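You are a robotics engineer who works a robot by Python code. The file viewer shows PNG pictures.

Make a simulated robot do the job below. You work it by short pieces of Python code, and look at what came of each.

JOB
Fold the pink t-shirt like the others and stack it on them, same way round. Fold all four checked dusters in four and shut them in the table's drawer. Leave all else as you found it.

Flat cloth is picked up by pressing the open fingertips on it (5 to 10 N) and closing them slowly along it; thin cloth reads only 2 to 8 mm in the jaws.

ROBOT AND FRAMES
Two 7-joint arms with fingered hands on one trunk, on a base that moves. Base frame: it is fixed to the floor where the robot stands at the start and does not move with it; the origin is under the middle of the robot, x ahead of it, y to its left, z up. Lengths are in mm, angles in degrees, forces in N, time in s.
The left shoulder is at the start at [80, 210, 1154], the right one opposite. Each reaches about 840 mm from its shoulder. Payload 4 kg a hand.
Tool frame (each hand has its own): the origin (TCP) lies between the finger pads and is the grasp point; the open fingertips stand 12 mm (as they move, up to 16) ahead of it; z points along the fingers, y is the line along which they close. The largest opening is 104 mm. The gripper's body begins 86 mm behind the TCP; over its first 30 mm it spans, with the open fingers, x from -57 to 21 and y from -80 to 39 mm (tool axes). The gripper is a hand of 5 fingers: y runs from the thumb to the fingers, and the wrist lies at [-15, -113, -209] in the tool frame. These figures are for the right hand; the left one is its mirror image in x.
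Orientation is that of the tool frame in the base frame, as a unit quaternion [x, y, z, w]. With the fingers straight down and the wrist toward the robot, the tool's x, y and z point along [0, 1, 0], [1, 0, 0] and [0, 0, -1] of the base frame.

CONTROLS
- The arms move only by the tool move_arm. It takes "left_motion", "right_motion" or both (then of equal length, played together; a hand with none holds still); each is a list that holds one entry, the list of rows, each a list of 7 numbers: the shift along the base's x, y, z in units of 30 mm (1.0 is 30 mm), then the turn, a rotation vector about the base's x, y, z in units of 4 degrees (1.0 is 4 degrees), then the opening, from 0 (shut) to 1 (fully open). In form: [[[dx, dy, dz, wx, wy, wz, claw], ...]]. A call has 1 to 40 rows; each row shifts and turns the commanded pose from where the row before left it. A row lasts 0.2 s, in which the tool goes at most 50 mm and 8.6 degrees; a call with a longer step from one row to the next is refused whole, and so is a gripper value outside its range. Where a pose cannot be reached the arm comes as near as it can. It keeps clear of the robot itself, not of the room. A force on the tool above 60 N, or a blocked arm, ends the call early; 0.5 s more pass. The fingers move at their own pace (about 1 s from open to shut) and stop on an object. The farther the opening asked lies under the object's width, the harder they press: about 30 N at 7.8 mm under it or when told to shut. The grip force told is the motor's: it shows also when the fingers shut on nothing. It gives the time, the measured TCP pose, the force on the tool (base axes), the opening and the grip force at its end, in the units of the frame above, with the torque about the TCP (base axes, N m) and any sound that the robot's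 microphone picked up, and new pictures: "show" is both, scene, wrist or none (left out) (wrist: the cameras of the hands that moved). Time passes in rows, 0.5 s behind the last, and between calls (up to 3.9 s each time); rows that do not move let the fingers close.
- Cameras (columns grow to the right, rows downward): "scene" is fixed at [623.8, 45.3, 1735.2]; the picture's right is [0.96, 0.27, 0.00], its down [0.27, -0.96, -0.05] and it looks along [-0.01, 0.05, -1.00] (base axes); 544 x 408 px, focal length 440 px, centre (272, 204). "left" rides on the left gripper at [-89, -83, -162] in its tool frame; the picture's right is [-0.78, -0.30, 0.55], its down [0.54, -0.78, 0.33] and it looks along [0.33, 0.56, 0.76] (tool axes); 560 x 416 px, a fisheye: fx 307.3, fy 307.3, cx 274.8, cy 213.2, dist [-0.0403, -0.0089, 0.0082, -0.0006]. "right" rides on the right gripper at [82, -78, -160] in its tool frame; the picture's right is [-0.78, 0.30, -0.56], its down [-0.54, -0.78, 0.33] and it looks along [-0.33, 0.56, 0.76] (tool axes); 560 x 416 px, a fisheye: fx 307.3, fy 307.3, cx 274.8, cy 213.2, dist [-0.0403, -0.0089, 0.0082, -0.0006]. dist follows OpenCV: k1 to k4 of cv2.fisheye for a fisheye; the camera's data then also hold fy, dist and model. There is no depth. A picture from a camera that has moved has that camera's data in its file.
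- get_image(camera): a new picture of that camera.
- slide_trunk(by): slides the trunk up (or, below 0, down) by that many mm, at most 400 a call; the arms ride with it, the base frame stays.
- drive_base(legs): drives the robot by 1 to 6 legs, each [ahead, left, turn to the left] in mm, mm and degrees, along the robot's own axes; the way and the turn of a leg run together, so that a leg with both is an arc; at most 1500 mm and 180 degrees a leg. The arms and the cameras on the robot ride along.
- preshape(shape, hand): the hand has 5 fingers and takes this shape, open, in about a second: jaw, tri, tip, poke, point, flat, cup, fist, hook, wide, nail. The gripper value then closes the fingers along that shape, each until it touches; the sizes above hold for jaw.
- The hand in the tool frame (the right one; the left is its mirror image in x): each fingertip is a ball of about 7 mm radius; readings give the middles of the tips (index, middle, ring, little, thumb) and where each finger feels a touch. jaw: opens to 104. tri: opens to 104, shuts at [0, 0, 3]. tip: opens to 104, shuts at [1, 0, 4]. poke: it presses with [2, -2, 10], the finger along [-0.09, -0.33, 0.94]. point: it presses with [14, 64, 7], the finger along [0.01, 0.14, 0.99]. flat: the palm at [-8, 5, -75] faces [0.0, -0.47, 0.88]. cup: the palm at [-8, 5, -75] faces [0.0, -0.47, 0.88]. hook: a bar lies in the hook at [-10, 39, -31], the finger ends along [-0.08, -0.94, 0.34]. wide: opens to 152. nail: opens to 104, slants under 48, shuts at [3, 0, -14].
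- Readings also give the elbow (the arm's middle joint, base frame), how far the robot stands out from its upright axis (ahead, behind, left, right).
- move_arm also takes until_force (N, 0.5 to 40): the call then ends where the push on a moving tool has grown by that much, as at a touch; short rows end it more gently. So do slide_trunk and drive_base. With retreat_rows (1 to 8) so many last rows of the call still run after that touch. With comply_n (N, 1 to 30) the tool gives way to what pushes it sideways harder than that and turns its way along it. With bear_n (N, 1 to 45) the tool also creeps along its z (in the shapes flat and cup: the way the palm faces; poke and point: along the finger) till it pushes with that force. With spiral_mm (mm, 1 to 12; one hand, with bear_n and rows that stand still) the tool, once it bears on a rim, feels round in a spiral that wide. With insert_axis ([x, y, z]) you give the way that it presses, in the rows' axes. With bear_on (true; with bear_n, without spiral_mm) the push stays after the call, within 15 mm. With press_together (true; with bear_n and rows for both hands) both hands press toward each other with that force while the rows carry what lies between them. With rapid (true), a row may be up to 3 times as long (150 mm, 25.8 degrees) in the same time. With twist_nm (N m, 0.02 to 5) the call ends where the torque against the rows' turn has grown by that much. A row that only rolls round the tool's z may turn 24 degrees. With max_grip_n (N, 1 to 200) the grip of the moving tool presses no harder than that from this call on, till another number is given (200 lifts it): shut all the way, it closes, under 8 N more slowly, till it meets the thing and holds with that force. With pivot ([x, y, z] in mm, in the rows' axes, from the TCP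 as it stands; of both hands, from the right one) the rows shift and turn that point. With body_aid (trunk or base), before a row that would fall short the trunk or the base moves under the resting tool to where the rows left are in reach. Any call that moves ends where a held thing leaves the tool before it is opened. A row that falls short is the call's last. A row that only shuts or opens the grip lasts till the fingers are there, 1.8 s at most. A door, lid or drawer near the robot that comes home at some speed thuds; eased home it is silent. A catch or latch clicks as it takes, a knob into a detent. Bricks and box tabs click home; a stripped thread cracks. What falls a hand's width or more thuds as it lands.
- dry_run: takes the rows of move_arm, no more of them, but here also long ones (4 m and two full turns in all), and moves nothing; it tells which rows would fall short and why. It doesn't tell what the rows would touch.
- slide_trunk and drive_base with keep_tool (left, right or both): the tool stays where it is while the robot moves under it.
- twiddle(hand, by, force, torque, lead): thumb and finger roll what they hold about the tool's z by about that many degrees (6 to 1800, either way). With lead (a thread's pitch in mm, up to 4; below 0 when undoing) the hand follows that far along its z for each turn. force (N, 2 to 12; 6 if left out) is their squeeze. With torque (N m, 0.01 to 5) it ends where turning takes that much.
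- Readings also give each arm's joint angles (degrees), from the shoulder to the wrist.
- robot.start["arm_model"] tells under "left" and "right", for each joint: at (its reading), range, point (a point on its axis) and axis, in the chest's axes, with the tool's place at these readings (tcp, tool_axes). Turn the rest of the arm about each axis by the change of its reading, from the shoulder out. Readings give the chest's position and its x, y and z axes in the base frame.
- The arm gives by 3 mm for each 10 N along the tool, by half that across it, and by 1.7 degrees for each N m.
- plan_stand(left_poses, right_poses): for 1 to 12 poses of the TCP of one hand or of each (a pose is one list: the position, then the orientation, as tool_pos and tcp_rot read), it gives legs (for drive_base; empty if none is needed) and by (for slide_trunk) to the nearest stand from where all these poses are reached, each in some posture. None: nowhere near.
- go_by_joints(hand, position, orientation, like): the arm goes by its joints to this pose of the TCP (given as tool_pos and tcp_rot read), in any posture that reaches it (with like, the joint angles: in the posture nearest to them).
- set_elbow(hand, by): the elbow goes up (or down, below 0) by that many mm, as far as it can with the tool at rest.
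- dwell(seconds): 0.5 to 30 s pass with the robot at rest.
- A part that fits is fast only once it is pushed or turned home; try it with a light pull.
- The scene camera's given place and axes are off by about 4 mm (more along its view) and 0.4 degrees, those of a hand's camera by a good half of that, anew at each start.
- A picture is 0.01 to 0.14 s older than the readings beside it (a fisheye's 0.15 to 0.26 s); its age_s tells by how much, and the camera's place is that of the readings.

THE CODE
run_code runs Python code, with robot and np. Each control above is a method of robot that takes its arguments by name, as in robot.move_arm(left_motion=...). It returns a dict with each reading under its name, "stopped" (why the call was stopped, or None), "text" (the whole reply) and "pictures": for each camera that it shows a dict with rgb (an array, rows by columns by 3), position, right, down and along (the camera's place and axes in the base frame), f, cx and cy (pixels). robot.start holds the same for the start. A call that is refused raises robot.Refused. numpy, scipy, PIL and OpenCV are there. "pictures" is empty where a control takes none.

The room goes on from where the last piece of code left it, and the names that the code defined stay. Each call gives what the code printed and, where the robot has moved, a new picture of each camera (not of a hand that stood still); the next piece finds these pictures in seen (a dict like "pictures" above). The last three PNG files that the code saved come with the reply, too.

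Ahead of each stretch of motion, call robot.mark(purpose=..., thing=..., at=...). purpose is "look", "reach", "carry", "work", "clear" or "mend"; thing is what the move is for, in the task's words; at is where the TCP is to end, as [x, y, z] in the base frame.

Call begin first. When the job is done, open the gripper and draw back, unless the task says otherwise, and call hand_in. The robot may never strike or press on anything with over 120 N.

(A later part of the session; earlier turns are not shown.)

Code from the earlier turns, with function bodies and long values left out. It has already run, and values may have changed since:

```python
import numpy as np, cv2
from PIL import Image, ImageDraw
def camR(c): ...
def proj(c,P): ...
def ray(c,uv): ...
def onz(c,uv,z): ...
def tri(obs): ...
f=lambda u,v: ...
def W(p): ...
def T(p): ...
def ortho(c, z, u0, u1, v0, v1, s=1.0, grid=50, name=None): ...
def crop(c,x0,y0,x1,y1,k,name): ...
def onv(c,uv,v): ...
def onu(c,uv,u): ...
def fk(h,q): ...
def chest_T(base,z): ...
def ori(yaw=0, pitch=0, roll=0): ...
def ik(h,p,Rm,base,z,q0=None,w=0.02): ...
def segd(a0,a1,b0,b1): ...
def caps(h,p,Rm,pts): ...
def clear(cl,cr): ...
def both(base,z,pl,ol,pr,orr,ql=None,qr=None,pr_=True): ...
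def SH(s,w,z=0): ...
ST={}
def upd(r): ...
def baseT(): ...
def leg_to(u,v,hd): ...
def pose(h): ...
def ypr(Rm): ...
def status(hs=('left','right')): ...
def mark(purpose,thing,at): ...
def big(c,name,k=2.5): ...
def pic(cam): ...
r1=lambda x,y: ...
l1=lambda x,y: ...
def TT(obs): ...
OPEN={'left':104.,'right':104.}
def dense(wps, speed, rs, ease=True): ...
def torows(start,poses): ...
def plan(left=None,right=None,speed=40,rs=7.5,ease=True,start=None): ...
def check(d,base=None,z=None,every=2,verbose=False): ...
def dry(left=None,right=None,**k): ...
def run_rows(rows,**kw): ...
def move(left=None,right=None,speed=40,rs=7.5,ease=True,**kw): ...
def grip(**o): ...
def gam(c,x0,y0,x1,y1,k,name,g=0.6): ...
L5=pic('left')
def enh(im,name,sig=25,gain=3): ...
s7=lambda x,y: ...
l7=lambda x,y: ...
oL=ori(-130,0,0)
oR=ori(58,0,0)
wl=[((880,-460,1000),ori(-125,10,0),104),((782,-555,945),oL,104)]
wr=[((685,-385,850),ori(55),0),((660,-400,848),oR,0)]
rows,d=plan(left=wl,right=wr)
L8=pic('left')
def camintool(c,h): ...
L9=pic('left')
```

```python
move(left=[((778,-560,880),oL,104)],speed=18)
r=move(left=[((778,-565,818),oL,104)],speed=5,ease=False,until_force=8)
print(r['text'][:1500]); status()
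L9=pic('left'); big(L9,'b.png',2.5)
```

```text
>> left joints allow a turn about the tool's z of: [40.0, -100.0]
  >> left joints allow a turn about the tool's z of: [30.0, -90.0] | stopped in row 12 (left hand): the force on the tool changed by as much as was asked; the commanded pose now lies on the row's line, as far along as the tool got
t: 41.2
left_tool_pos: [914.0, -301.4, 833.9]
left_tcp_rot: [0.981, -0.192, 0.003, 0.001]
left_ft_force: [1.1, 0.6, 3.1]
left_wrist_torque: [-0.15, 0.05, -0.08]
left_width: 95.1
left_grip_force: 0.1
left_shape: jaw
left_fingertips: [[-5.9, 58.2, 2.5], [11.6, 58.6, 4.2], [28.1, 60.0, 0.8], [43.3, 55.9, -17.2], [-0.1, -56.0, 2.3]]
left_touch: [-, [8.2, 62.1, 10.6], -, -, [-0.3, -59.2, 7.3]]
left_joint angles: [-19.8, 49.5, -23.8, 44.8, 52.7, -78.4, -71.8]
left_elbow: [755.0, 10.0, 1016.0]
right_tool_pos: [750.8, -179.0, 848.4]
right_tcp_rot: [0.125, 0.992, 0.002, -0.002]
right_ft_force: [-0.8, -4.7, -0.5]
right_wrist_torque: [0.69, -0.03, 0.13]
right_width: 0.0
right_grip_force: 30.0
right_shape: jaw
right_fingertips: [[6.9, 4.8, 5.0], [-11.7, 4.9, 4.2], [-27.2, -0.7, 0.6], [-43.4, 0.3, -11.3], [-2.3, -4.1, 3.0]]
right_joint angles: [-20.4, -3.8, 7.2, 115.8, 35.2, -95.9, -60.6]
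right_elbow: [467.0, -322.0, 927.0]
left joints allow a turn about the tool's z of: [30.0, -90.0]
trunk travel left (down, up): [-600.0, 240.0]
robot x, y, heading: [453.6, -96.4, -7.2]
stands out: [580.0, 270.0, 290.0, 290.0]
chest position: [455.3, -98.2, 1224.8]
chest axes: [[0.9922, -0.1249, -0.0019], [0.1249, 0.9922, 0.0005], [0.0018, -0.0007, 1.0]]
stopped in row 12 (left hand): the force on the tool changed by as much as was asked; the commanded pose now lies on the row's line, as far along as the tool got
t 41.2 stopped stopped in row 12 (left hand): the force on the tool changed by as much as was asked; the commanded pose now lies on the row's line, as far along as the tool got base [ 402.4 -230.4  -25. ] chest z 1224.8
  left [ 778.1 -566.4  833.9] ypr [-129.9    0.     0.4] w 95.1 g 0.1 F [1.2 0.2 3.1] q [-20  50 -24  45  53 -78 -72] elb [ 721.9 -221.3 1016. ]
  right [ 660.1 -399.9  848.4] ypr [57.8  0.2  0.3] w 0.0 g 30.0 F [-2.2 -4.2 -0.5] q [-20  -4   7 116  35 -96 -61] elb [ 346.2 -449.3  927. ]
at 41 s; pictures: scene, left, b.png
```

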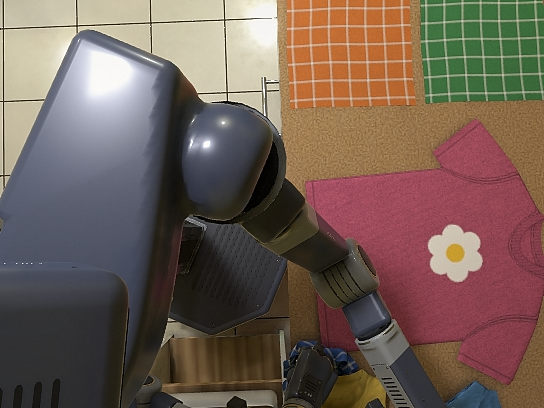

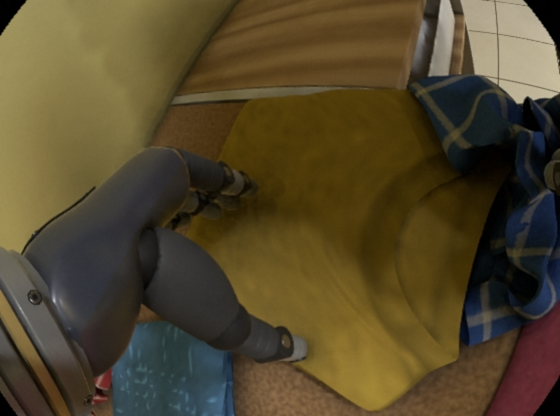

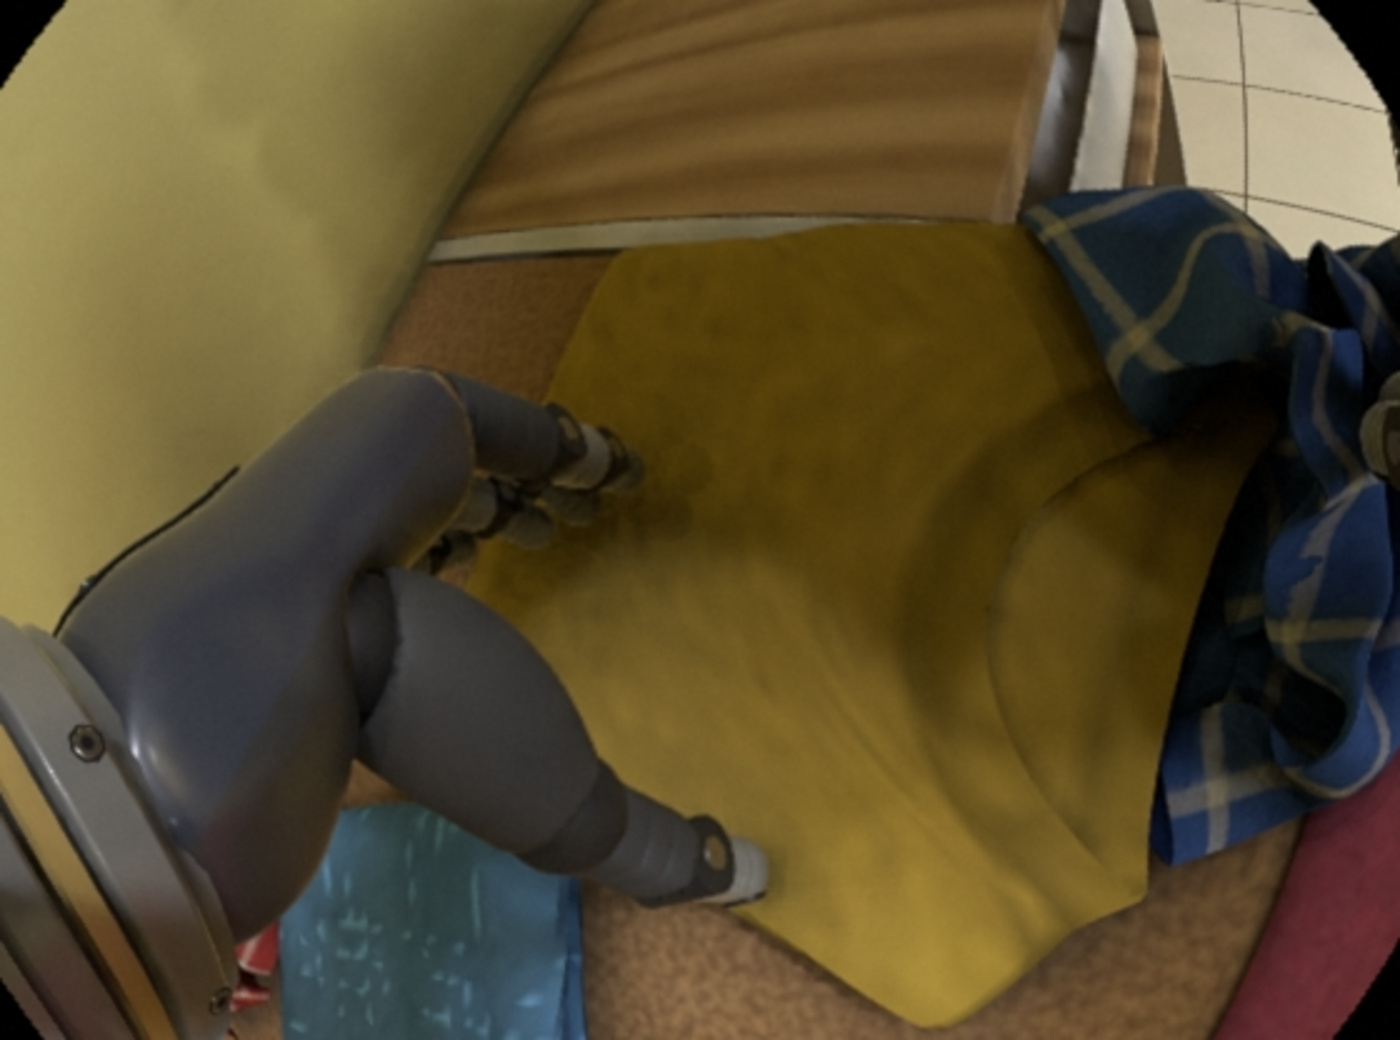

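```python
r=grip(left=[104]*5,bear_n=12,bear_on=True); status(['left'])
mark('mend','blue checked duster',(610,-310,880))
r=move(right=[((610,-310,880),ori(52),0)],speed=8,ease=False,until_force=10)
status()
L9=pic('left'); big(L9,'b.png',2.5)
```

```text
>> left joints allow a turn about the tool's z of: [30.0, -80.0]
t 44.9 stopped None base [ 402.4 -230.4  -25. ] chest z 1224.8
  left [ 778.5 -566.7  829.4] ypr [-129.8    0.4    0.2] w 95.2 g 0.1 F [ 1.7 -1.9  8.7] q [-20  50 -24  44  53 -78 -73] elb [ 721.9 -221.3 1016. ]
  >> right joints allow a turn about the tool's z of: [80.0, -50.0]
t 49.7 stopped None base [ 402.4 -230.3  -25. ] chest z 1224.8
  left [ 778.5 -566.5  824.9] ypr [-130.     1.6    0.4] w 99.8 g 0.1 F [ 0.7  2.4 11.3] q [-20  49 -23  43  54 -77 -74] elb [ 720.3 -219.7 1014. ]
  right [ 609.8 -309.3  881.1] ypr [52.1 -0.   0. ] w 0.0 g 29.9 F [ 1.7  1.4 -0.1] q [-31 -13  -9 130  20 -87 -34] elb [ 299.3 -467.9  937. ]
at 50 s; pictures: scene, right, left, b.png
```

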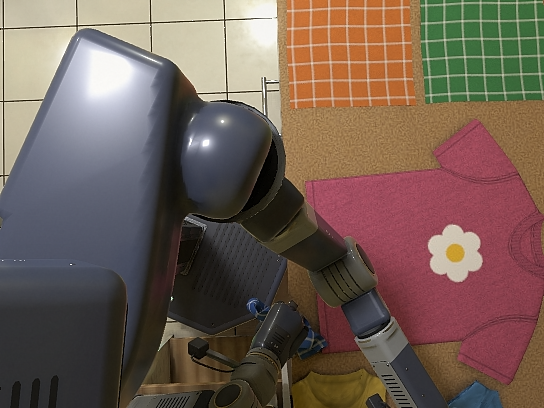

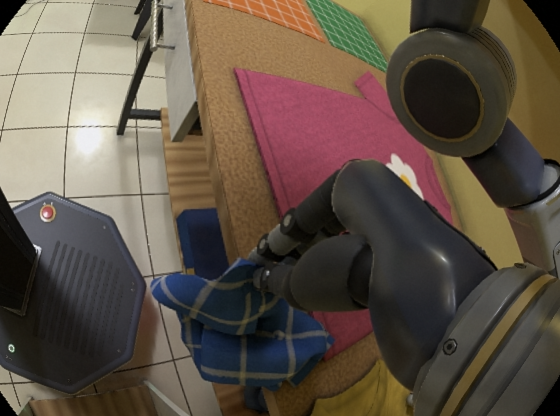

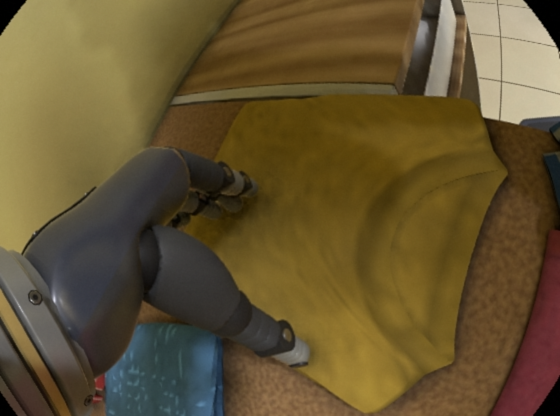

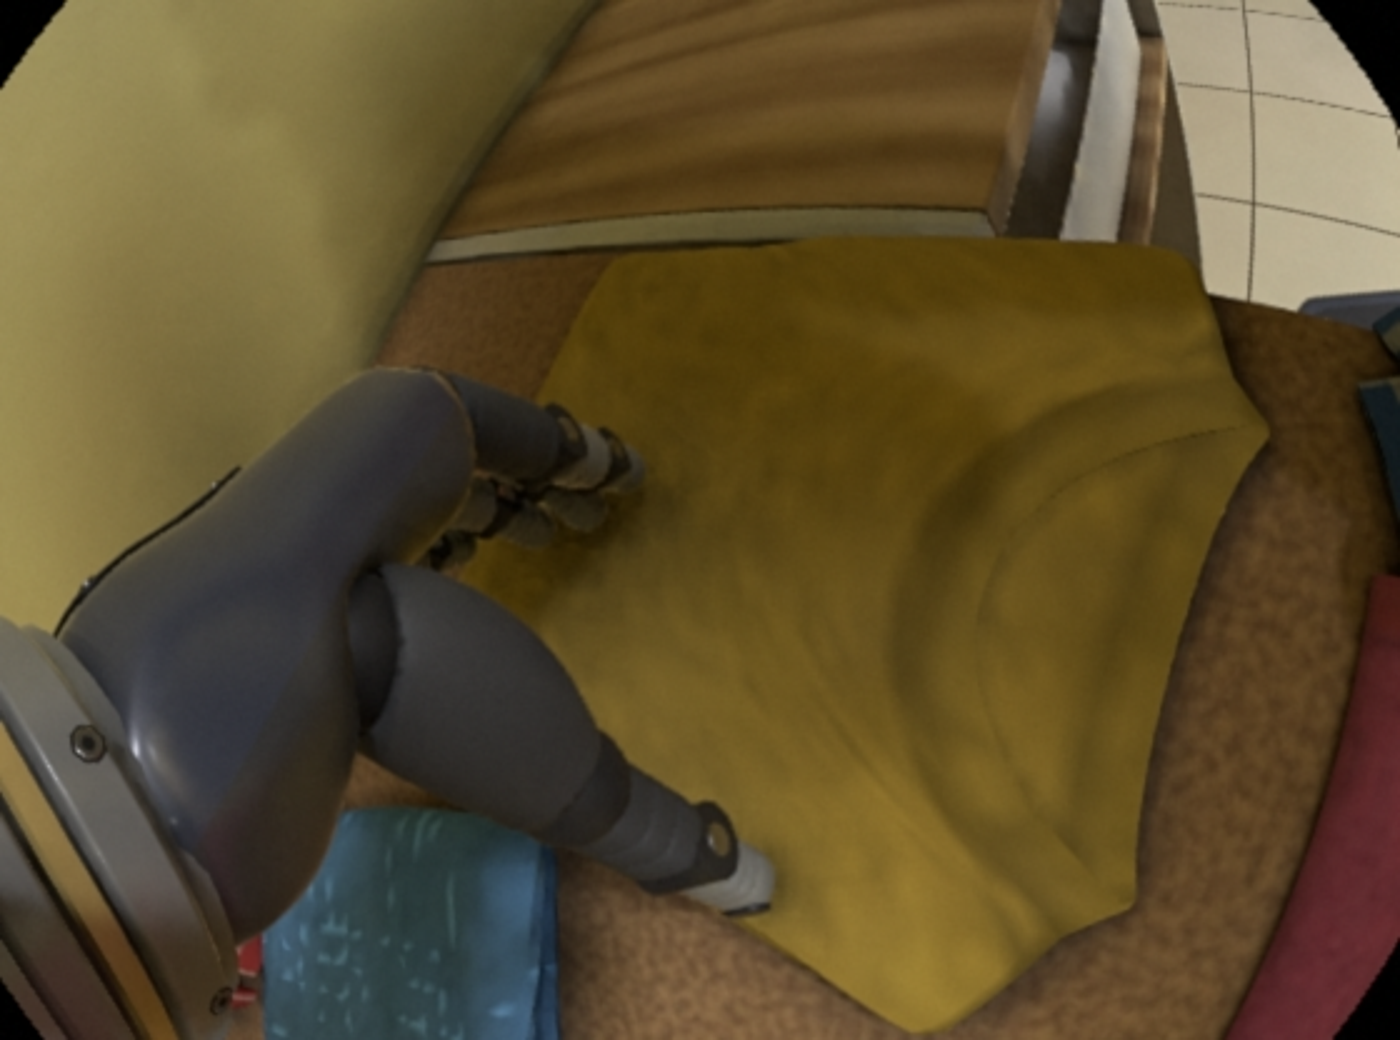

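```python
wl=[((790,-555,900),ori(-128),104),((900,-400,980),ori(-105,8),104),((960,-250,985),ori(-80,8),104),((960,-250,985),ori(-80,8),104)]
wr=[((615,-312,900),ori(52),0),((640,-330,940),ori(48,8),0),((730,-410,1040),ori(25,22),0),((780,-600,1075),ori(-10,25),0)]
rows,d=plan(left=wl,right=wr); check(d)
print(robot.dry_run(left_motion=[rows['left']],right_motion=[rows['right']])['text'][:300])
st={'right':(np.array(wr[-1][0],float),wr[-1][1])}
wr2=[((825,-775,1045),ori(-30,20),0),((770,-790,930),ori(-30,10),0),((690,-790,845),ori(-30,0),0)]
rows2,d2=plan(right=wr+wr2); check(d2)
```

```text
rows 19 clear (43, ('up', 'hand'), 0) {'left': {'err': 0, 'elbz': 976, 'umax': 1020, 'vmin': -627, 'wristtop': 1236, 'q': [23, 38, -5, 90, 48, -105, -51]}, 'right': {'err': 0, 'elbz': 924, 'umax': 807, 'vmin': -657, 'wristtop': 1277, 'q': [-6, 26, 14, 125, 16, -92, -16]}}
every row is in reach
left fingertips at the last pose, as now bent (base frame): [[1011.0, 4.0, 981.0], [1027.0, 11.0, 979.0], [1042.0, 19.0, 984.0], [1053.0, 31.0, 1001.0], [962.0, 110.0, 969.0]]
right fingertips at the last pose, as now bent (base frame): [[932.0, -326.0, 1072.0], [934.0, -345.0,
rows 23 clear (9, ('fore', 'fing'), 4) {'right': {'err': 0, 'elbz': 926, 'umax': 849, 'vmin': -853, 'wristtop': 1278, 'q': [13, 20, 23, 90, 11, -77, -31]}}
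at 52 s; pictures: scene
```

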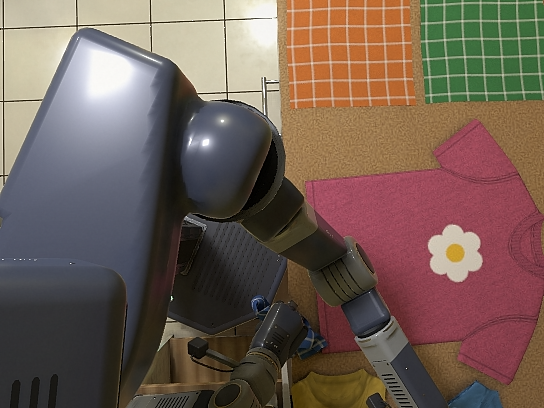

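```python
wr=[((615,-312,900),ori(52),0),((645,-335,950),ori(48,8),0),((745,-410,1085),ori(22,26),0),((790,-600,1135),ori(-10,30),0),((825,-770,1125),ori(-28,26),0)]
wl=[((790,-555,900),ori(-128),104),((900,-400,980),ori(-105,8),104),((950,-270,985),ori(-88,8),104),((960,-250,985),ori(-85,8),104),((960,-250,985),ori(-85,8),104)]
rows,d=plan(left=wl,right=wr); check(d)
mark('carry','blue checked duster',(690,-790,845))
run_rows(rows); status()
big(pic('left'),'b.png',2)
```

```text
rows 23 clear (43, ('up', 'hand'), 0) {'left': {'err': 0, 'elbz': 981, 'umax': 1020, 'vmin': -626, 'wristtop': 1236, 'q': [24, 39, -5, 87, 50, -107, -55]}, 'right': {'err': 0, 'elbz': 925, 'umax': 849, 'vmin': -820, 'wristtop': 1326, 'q': [6, 47, 15, 99, 6, -85, -16]}}
  >> left joints allow a turn about the tool's z of: [140.0, -260.0] | right joints allow a turn about the tool's z of: [190.0, -180.0]
t 57.2 stopped None base [ 402.4 -230.3  -25. ] chest z 1224.7
  left [ 959.8 -247.1  977. ] ypr [-85.1   6.4  -0.6] w 102.8 g 0.1 F [ 1.7  0.9 -0.1] q [  24   39   -5   88   49 -108  -55] elb [735.8 -76.6 979. ]
  right [ 825.4 -771.1 1124.2] ypr [-28.1  26.   -0.2] w 0.0 g 30.0 F [1.1 3.6 1.5] q [  6  47  15 101   6 -86 -16] elb [ 565.9 -556.6 1006. ]
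at 57 s; pictures: scene, right, left, b.png
```

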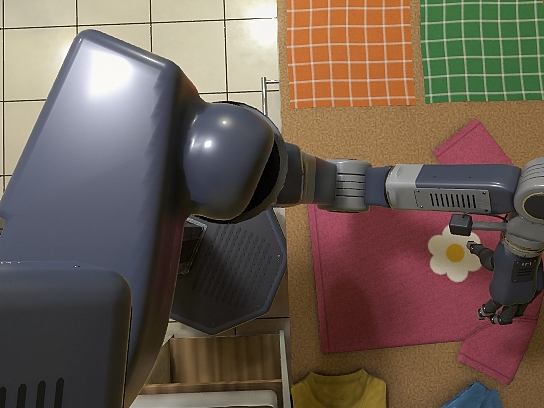

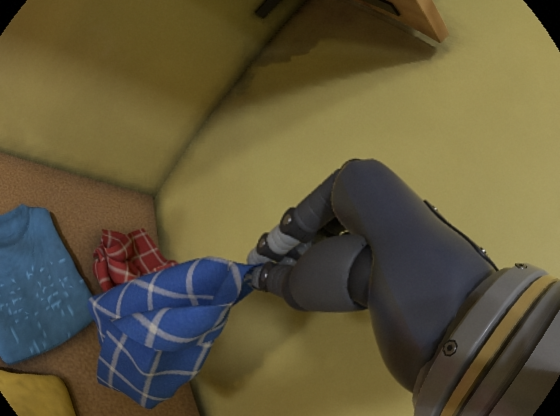

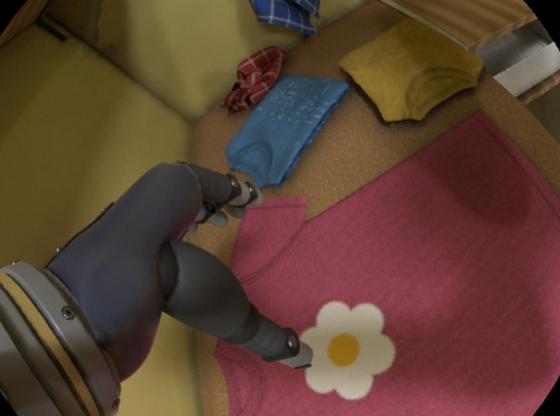

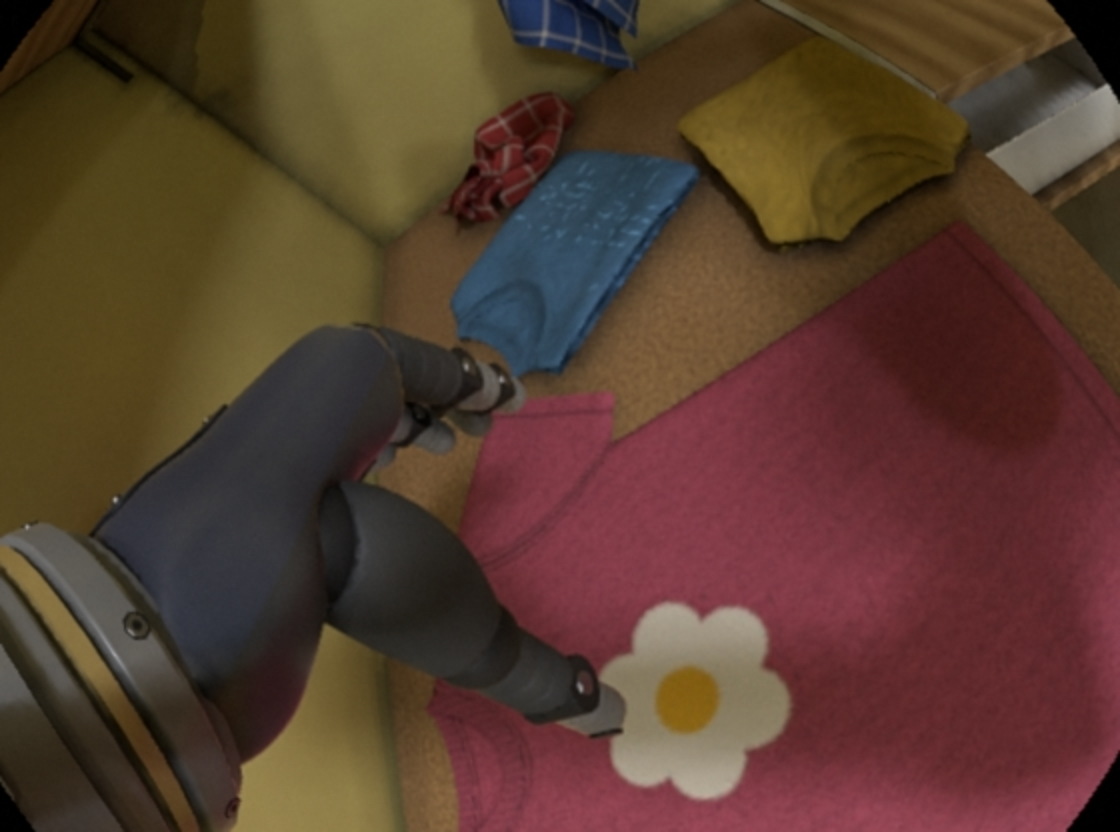

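```python
wr=[((825,-785,1060),ori(-30,20),0),((770,-792,950),ori(-30,10),0),((690,-792,850),ori(-30,3),0)]
rows,d=plan(right=wr,speed=28); check(d)
run_rows(rows)
mark('clear','blue checked duster',(720,-760,960))
grip(right=[45,80,80])
wr=[((690,-785,925),ori(-30,3),90),((800,-680,975),ori(-12,4),104)]
move(right=wr); status()
R10=pic('right'); L10=pic('left'); big(R10,'a.png',2); big(L10,'b.png',2)
```

```text
rows 13 clear (296, ('up', 'up'), 0) {'right': {'err': 0, 'elbz': 935, 'umax': 853, 'vmin': -853, 'wristtop': 1312, 'q': [14, 18, 22, 92, 14, -75, -31]}}
  >> right joints allow a turn about the tool's z of: [200.0, -170.0]
  >> right joints allow a turn about the tool's z of: [200.0, -170.0]
  >> right joints allow a turn about the tool's z of: [200.0, -170.0]
t 68.0 stopped None base [ 402.4 -230.4  -25. ] chest z 1225.0
  left [ 960.1 -247.1  976.9] ypr [-85.1   6.4  -0.6] w 102.8 g 0.1 F [ 0.   1.  -0.4] q [  24   39   -5   88   49 -108  -55] elb [735.8 -76.6 979. ]
  right [ 800.6 -679.8  975.2] ypr [-12.2   3.6   0.1] w 97.6 g 0.0 F [2.6 2.8 1.3] q [  2  33  12  99  11 -95 -23] elb [ 520.  -519.8  964. ]
at 68 s; pictures: scene, right, a.png, b.png
```

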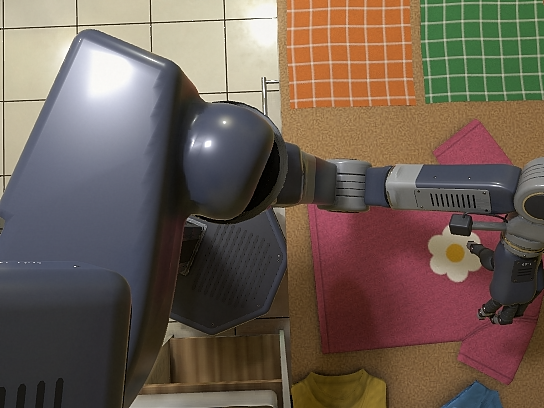

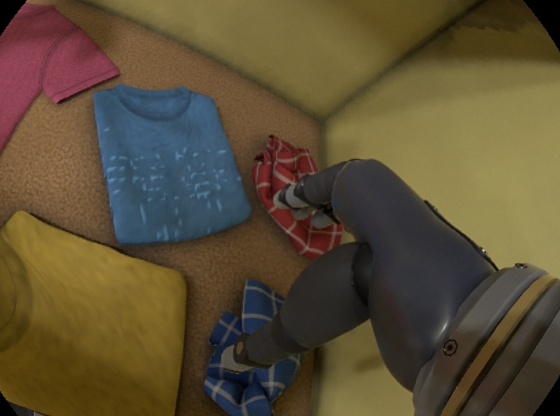

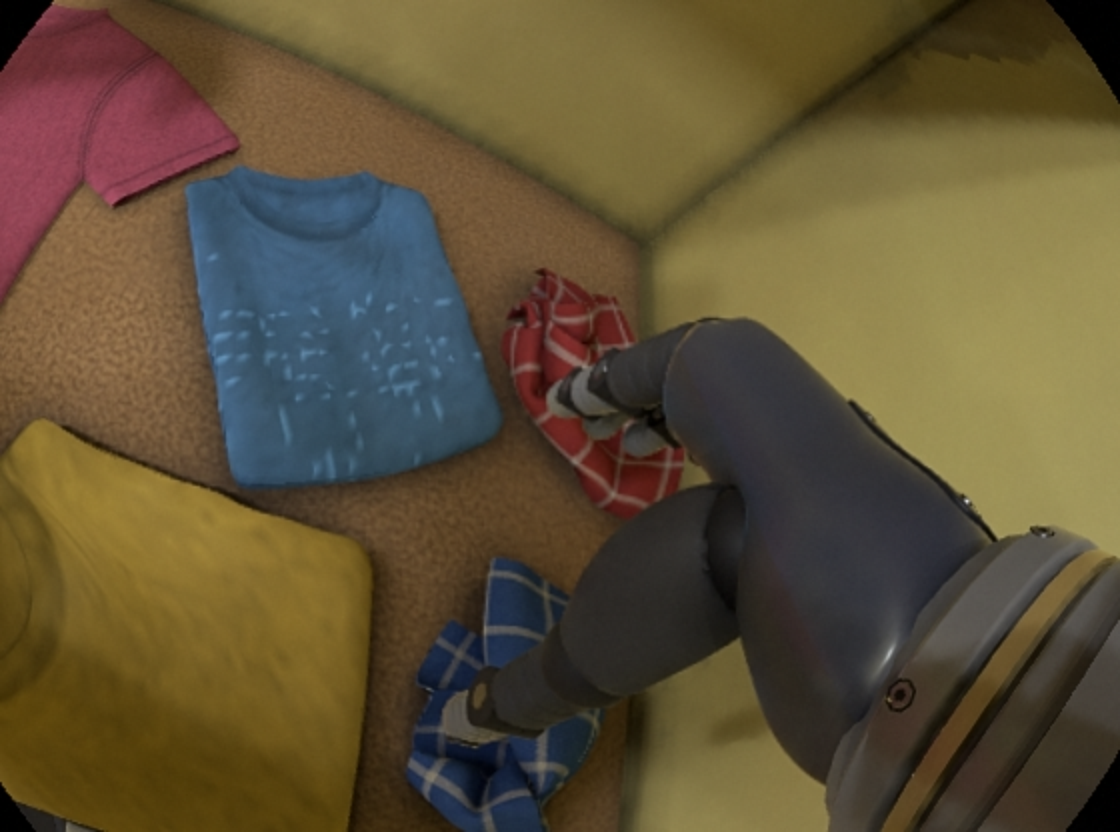

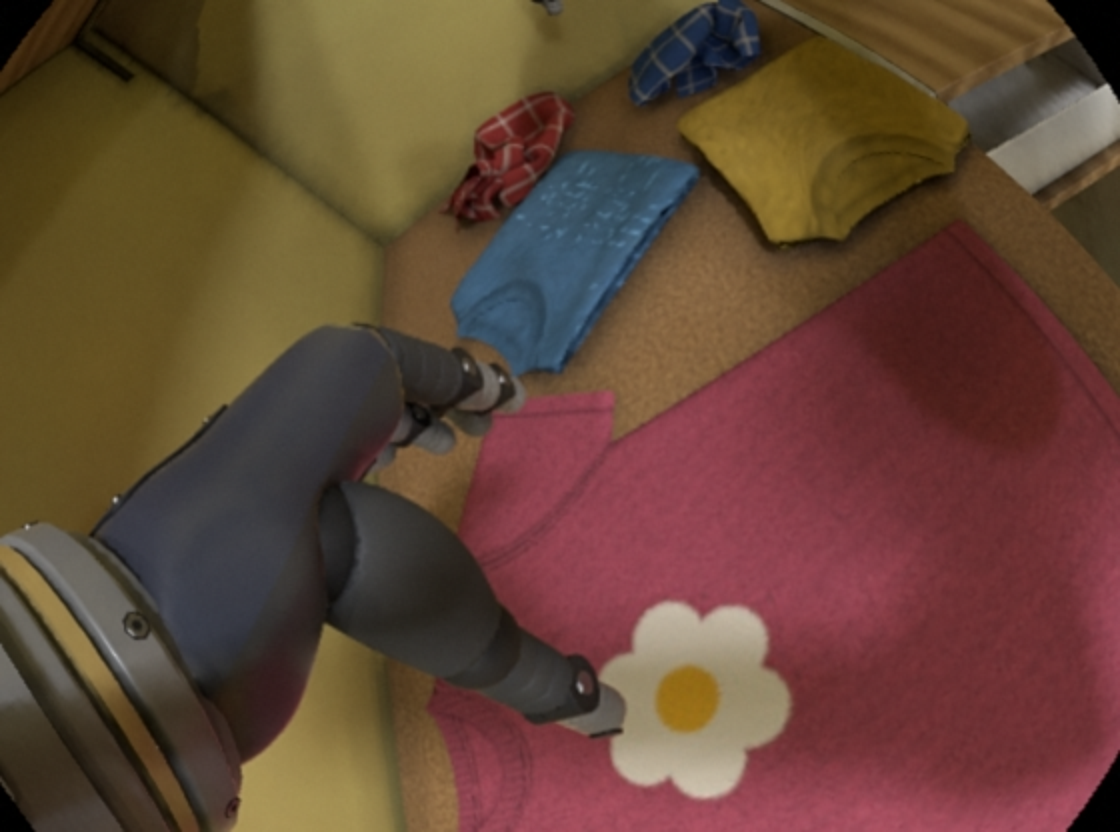

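```python
ortho(R10,815,600,1250,-900,-380,1.8,name='a.png'); ortho(L10,815,600,1250,-900,-380,1.8,name='b.png')
g=lambda x,y:(x/2,y/2)
print('blue FL',TT([(R10,g(187,186)),(L10,g(559,369))]))
print('blue tipL',TT([(R10,g(243,168)),(L10,g(516,374))]))
print('blue tipR',TT([(R10,g(366,174)),(L10,g(459,336))]))
print('blue NL',TT([(R10,g(237,484)),(L10,g(697,173))]))
print('sleeve in',TT([(R10,g(116,205)),(L10,g(612,393))]))
print('yel A top',TT([(R10,g(40,420)),(L10,g(772,243))]))
```

```text
blue FL (array([1016.1, -473.5,  812.5]), [array([-1. ,  1.3]), array([-1.5, -0.1])])
blue tipL (array([1057.8, -500.3,  808. ]), [array([-1.1,  1.4]), array([-1.5, -0.2])])
blue tipR (array([1111.2, -588. ,  808.2]), [array([-0.5,  0.6]), array([-0.6, -0.1])])
blue NL (array([ 842.5, -589.3,  811.8]), [array([-0.3,  0.4]), array([-0.3,  0. ])])
sleeve in (array([ 983.8, -432.6,  804. ]), [array([-1. ,  1.3]), array([-1.5, -0.1])])
yel A top (array([ 828.7, -468.4,  814. ]), [array([-0.8,  1.1]), array([-1. ,  0.2])])
at 68 s; pictures: a.png, b.png
```

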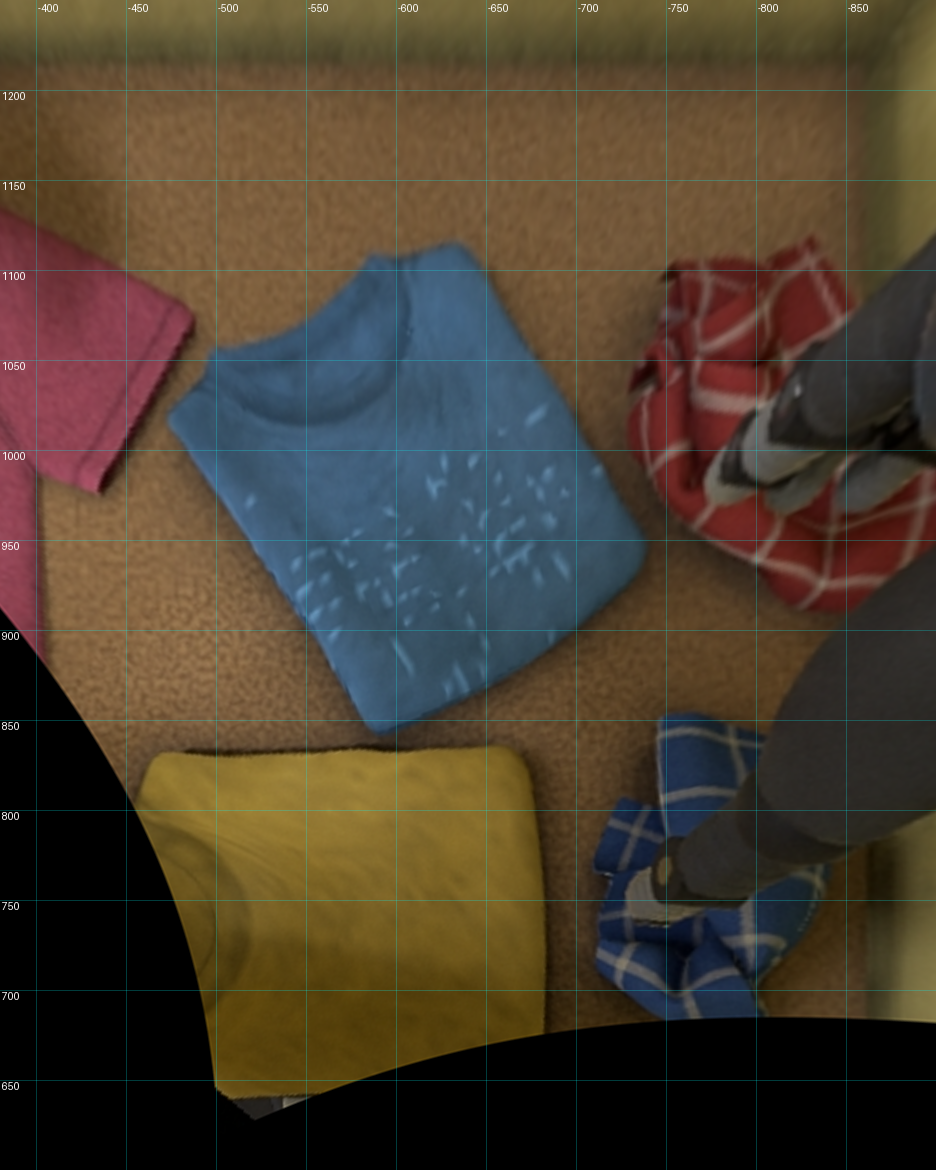

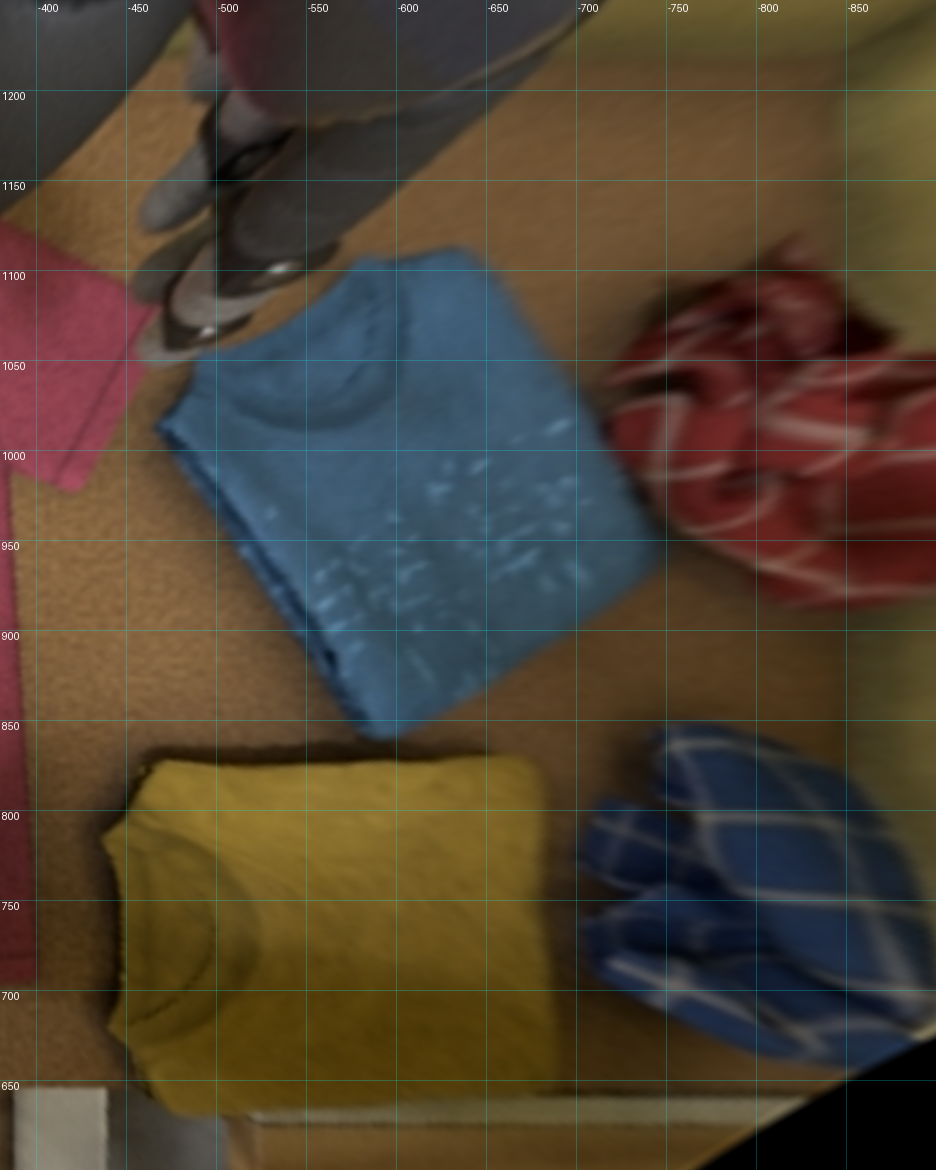

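```python
mark('mend','blue t-shirt',(1007,-624,826))
move(right=[((930,-625,915),ori(8,0),104),((965,-612,862),ori(14,0),104),((965,-612,833),ori(14,0),104)],speed=[40,30,14]); status(['right'])
grip(right=[104]*4,bear_n=7); status(['right']); print(ST.get('right_touch'))
p,Rm=pose('right')
rows,d=plan(right=[((1007,-624,p[2]),ori(14-29.3,0),104)],speed=8,rs=3.2)
run_rows(rows,bear_n=7); status(['right'])
L11=pic('left'); R11=pic('right'); ortho(L11,815,600,1250,-900,-380,1.6,name='b.png'); ortho(R11,815,600,1250,-900,-380,1.6,name='a.png');
```

```text
>> right joints allow a turn about the tool's z of: [100.0, -30.0]
t 71.0 stopped None base [ 402.4 -230.4  -25. ] chest z 1225.0
  right [ 964.5 -612.7  832.8] ypr [13.9  0.4  0.1] w 97.4 g 0.0 F [0.6 2.1 0.4] q [ -4  48   6  44  21 -64 -44] elb [ 582.7 -527.4 1010. ]
  >> right joints allow a turn about the tool's z of: [100.0, -30.0]
t 72.3 stopped None base [ 402.4 -230.3  -25. ] chest z 1225.0
  right [ 965.5 -613.   831.1] ypr [13.9  1.   0. ] w 96.9 g 0.1 F [-1.2  1.8  6.7] q [ -4  48   6  44  21 -63 -45] elb [ 582.7 -527.4 1010. ]
[None, [-10.6, 61.2, 10.8], None, None, None]
  >> right joints allow a turn about the tool's z of: [50.0, -30.0]
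t 75.1 stopped None base [ 402.4 -230.3  -25. ] chest z 1225.0
  right [1008.2 -623.3  831.9] ypr [-15.    0.2  -0.1] w 96.5 g 0.1 F [-1.1  4.9  8.3] q [-10  53   4  35  -1 -51  -4] elb [ 605.9 -513.8 1030. ]
at 75 s; pictures: scene, right, b.png, a.png
```

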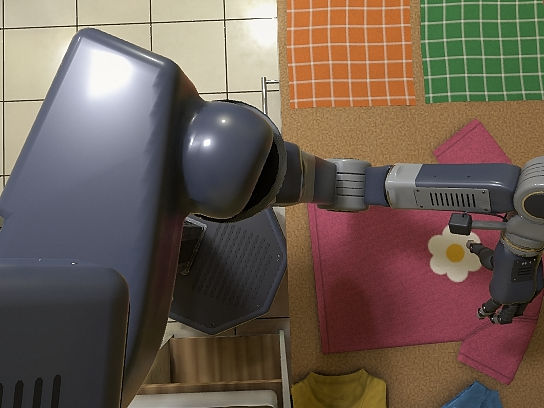

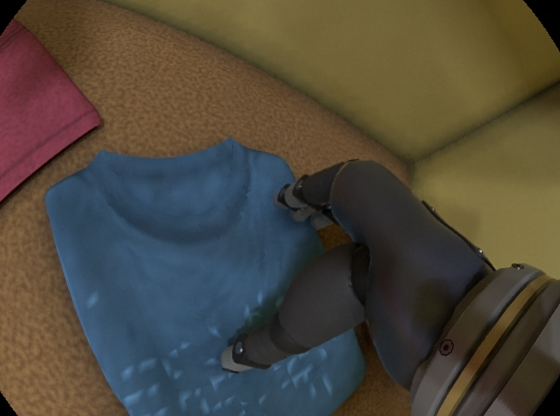

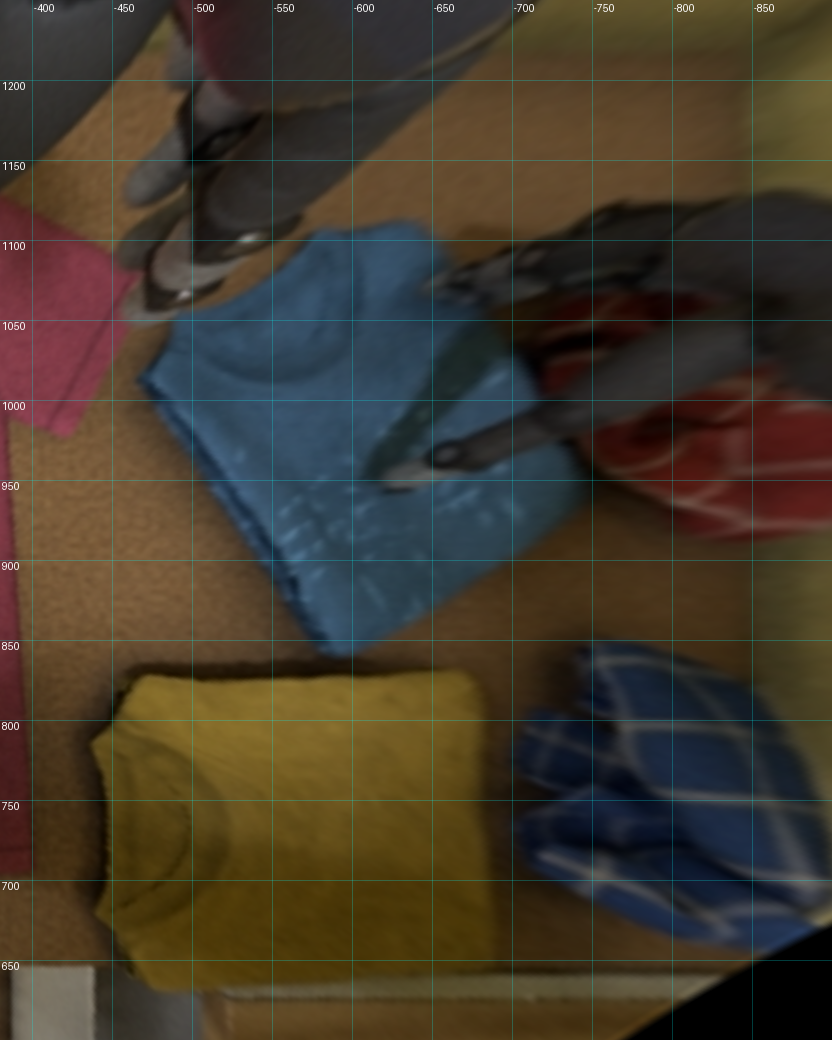

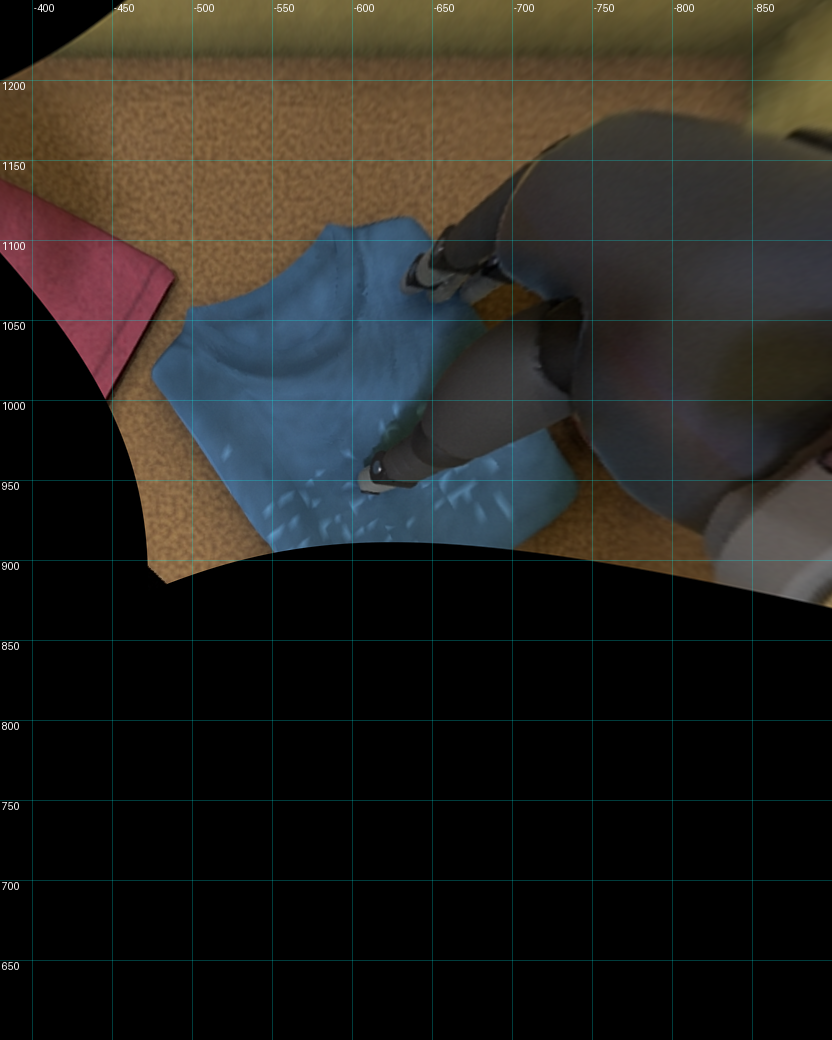

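```python
def pair(c,yaw,z,half):
    a=np.radians(yaw); e=np.array([np.cos(a),np.sin(a)])   # shirt axis toward collar
    return (np.r_[np.array(c)+e*half,z],ori(yaw-90)),(np.r_[np.array(c)-e*half,z],ori(yaw-90))
for base in [(452,-230,-25),(402,-230,-40),(440,-230,-33)]:
    print(base); ql=np.array([10,40,0,90,10,-90,0.]); qr=np.array(ST['right_joint angles'])
    for c,yaw,z in [((735,-560),90,900),((735,-560),90,812),((850,-585),62,860),((978,-609),34,860),((978,-609),34,832)]:
        (pl,ol),(pr,orr)=pair(c,yaw,z,130)
        ql,qr=both(base,1224,pl,ol,pr,orr,ql,qr)
```

```text
(452, -230, -25)
 L [ -55   22  -10   98  -37 -115   72] 0 R [ 14  18  17 105  25 -99 -47] 0 clear (46, ('cam', 'cam')) elb z 940 933
 L [ -55   15  -10   89  -35 -101   82] 0 R [ 13  10  17  95  27 -83 -54] 0 clear (46, ('cam', 'cam')) elb z 929 925
 L [-30  26  -5  84 -17 -78  30] 0 R [  3  15  14  99   5 -78 -14] 0 clear (46, ('cam', 'cam')) elb z 947 930
 L [-16  62   5  24   9 -51 -21] 0 R [-10  26   9  84 -23 -78  30] 0 clear (46, ('cam', 'cam')) elb z 1068 947
 L [-16  63   5  18   9 -46 -23] 0 R [-10  24   9  81 -23 -73  32] 0 clear (46, ('cam', 'cam')) elb z 1070 943
(402, -230, -40)
 L [ -33   15  -14  108  -37 -115   68] 0 R [ -1  31   4  86  22 -88 -38] 0 clear (46, ('cam', 'cam')) elb z 930 957
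 L [ -33    6  -14   99  -36 -100   78] 0 R [ -1  24   4  77  24 -74 -44] 0 clear (46, ('cam', 'cam')) elb z 924 943
 L [ -8  21  -5  91 -13 -78  24] 0 R [-11  31   4  77   1 -71  -5] 0 clear (46, ('cam', 'cam')) elb z 938 958
 L [  4  57   2  34  13 -57 -25] 0 R [-22  46   0  54 -23 -70  40] 0 clear (46, ('cam', 'cam')) elb z 1044 1001
 L [  4  57   2  29  14 -52 -27] 0 R [-22  44   0  50 -24 -66  42] 0 clear (46, ('cam', 'cam')) elb z 1043 997
(440, -230, -33)
 L [ -56   18   -1  104  -41 -115   69] 0 R [  7  23  10  98  24 -95 -43] 0 clear (46, ('cam', 'cam')) elb z 933 940
 L [ -56   10   -1   94  -38 -102   81] 0 R [  7  15  10  89  25 -80 -49] 0 clear (46, ('cam', 'cam')) elb z 926 930
 L [-29  22   6  89 -19 -78  26] 0 R [ -4  21   9  91   3 -76 -10] 0 clear (46, ('cam', 'cam')) elb z 939 938
 L [-10  56  11  36   5 -57 -24] 0 R [-16  34   5  73 -23 -76  34] 0 clear (46, ('cam', 'cam')) elb z 1040 963
 L [ -9  55  11  32   6 -52 -25] 0 R [-16  32   5  70 -24 -71  36] 0 clear (46, ('cam', 'cam')) elb z 1039 959
at 75 s; pictures: none, as the robot has not moved
```

```python
mark('mend','yellow t-shirt',(735,-695,900))
move(right=[((1000,-620,885),ori(-12),104),((880,-590,935),ori(12),104)])
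r=upd(robot.drive_base(legs=[[0,0,-15]]))
upd(robot.preshape(shape='tip',hand='right')); upd(robot.preshape(shape='tip',hand='left')); OPEN.update(left=104,right=104)
status(); print(ST['right_fingertips'],ST['left_fingertips'])
big(pic('right'),'a.png',2); big(pic('left'),'b.png',2)
```

```text
>> right joints allow a turn about the tool's z of: [160.0, -90.0]
t 79.8 stopped None base [ 401.1 -232.   -39.8] chest z 1225.0
  left [ 937.4 -388.9  977.3] ypr [-100.     6.4   -0.6] w 97.7 g 0.1 F [1.2 1.7 0.1] q [  24   39   -5   88   49 -108  -55] elb [ 763.7 -166.4  979. ]
  right [ 770.4 -699.6  930.3] ypr [-3.  -0.9  0.3] w 98.6 g 0.1 F [1.1 0.6 0.8] q [ -4  38   5  81  18 -90 -33] elb [ 469.  -541.3  978. ]
[[-0.3, 57.4, 1.9], [-9.0, -3.6, -47.3], [-25.4, -6.8, -56.1], [-36.0, -8.1, -61.4], [0.2, -59.8, 0.7]] [[0.5, 57.8, 1.5], [8.7, -3.9, -46.1], [25.8, -6.8, -51.1], [37.3, -8.7, -55.4], [0.4, -58.2, 1.8]]
at 80 s; pictures: scene, right, left, a.png, b.png
```

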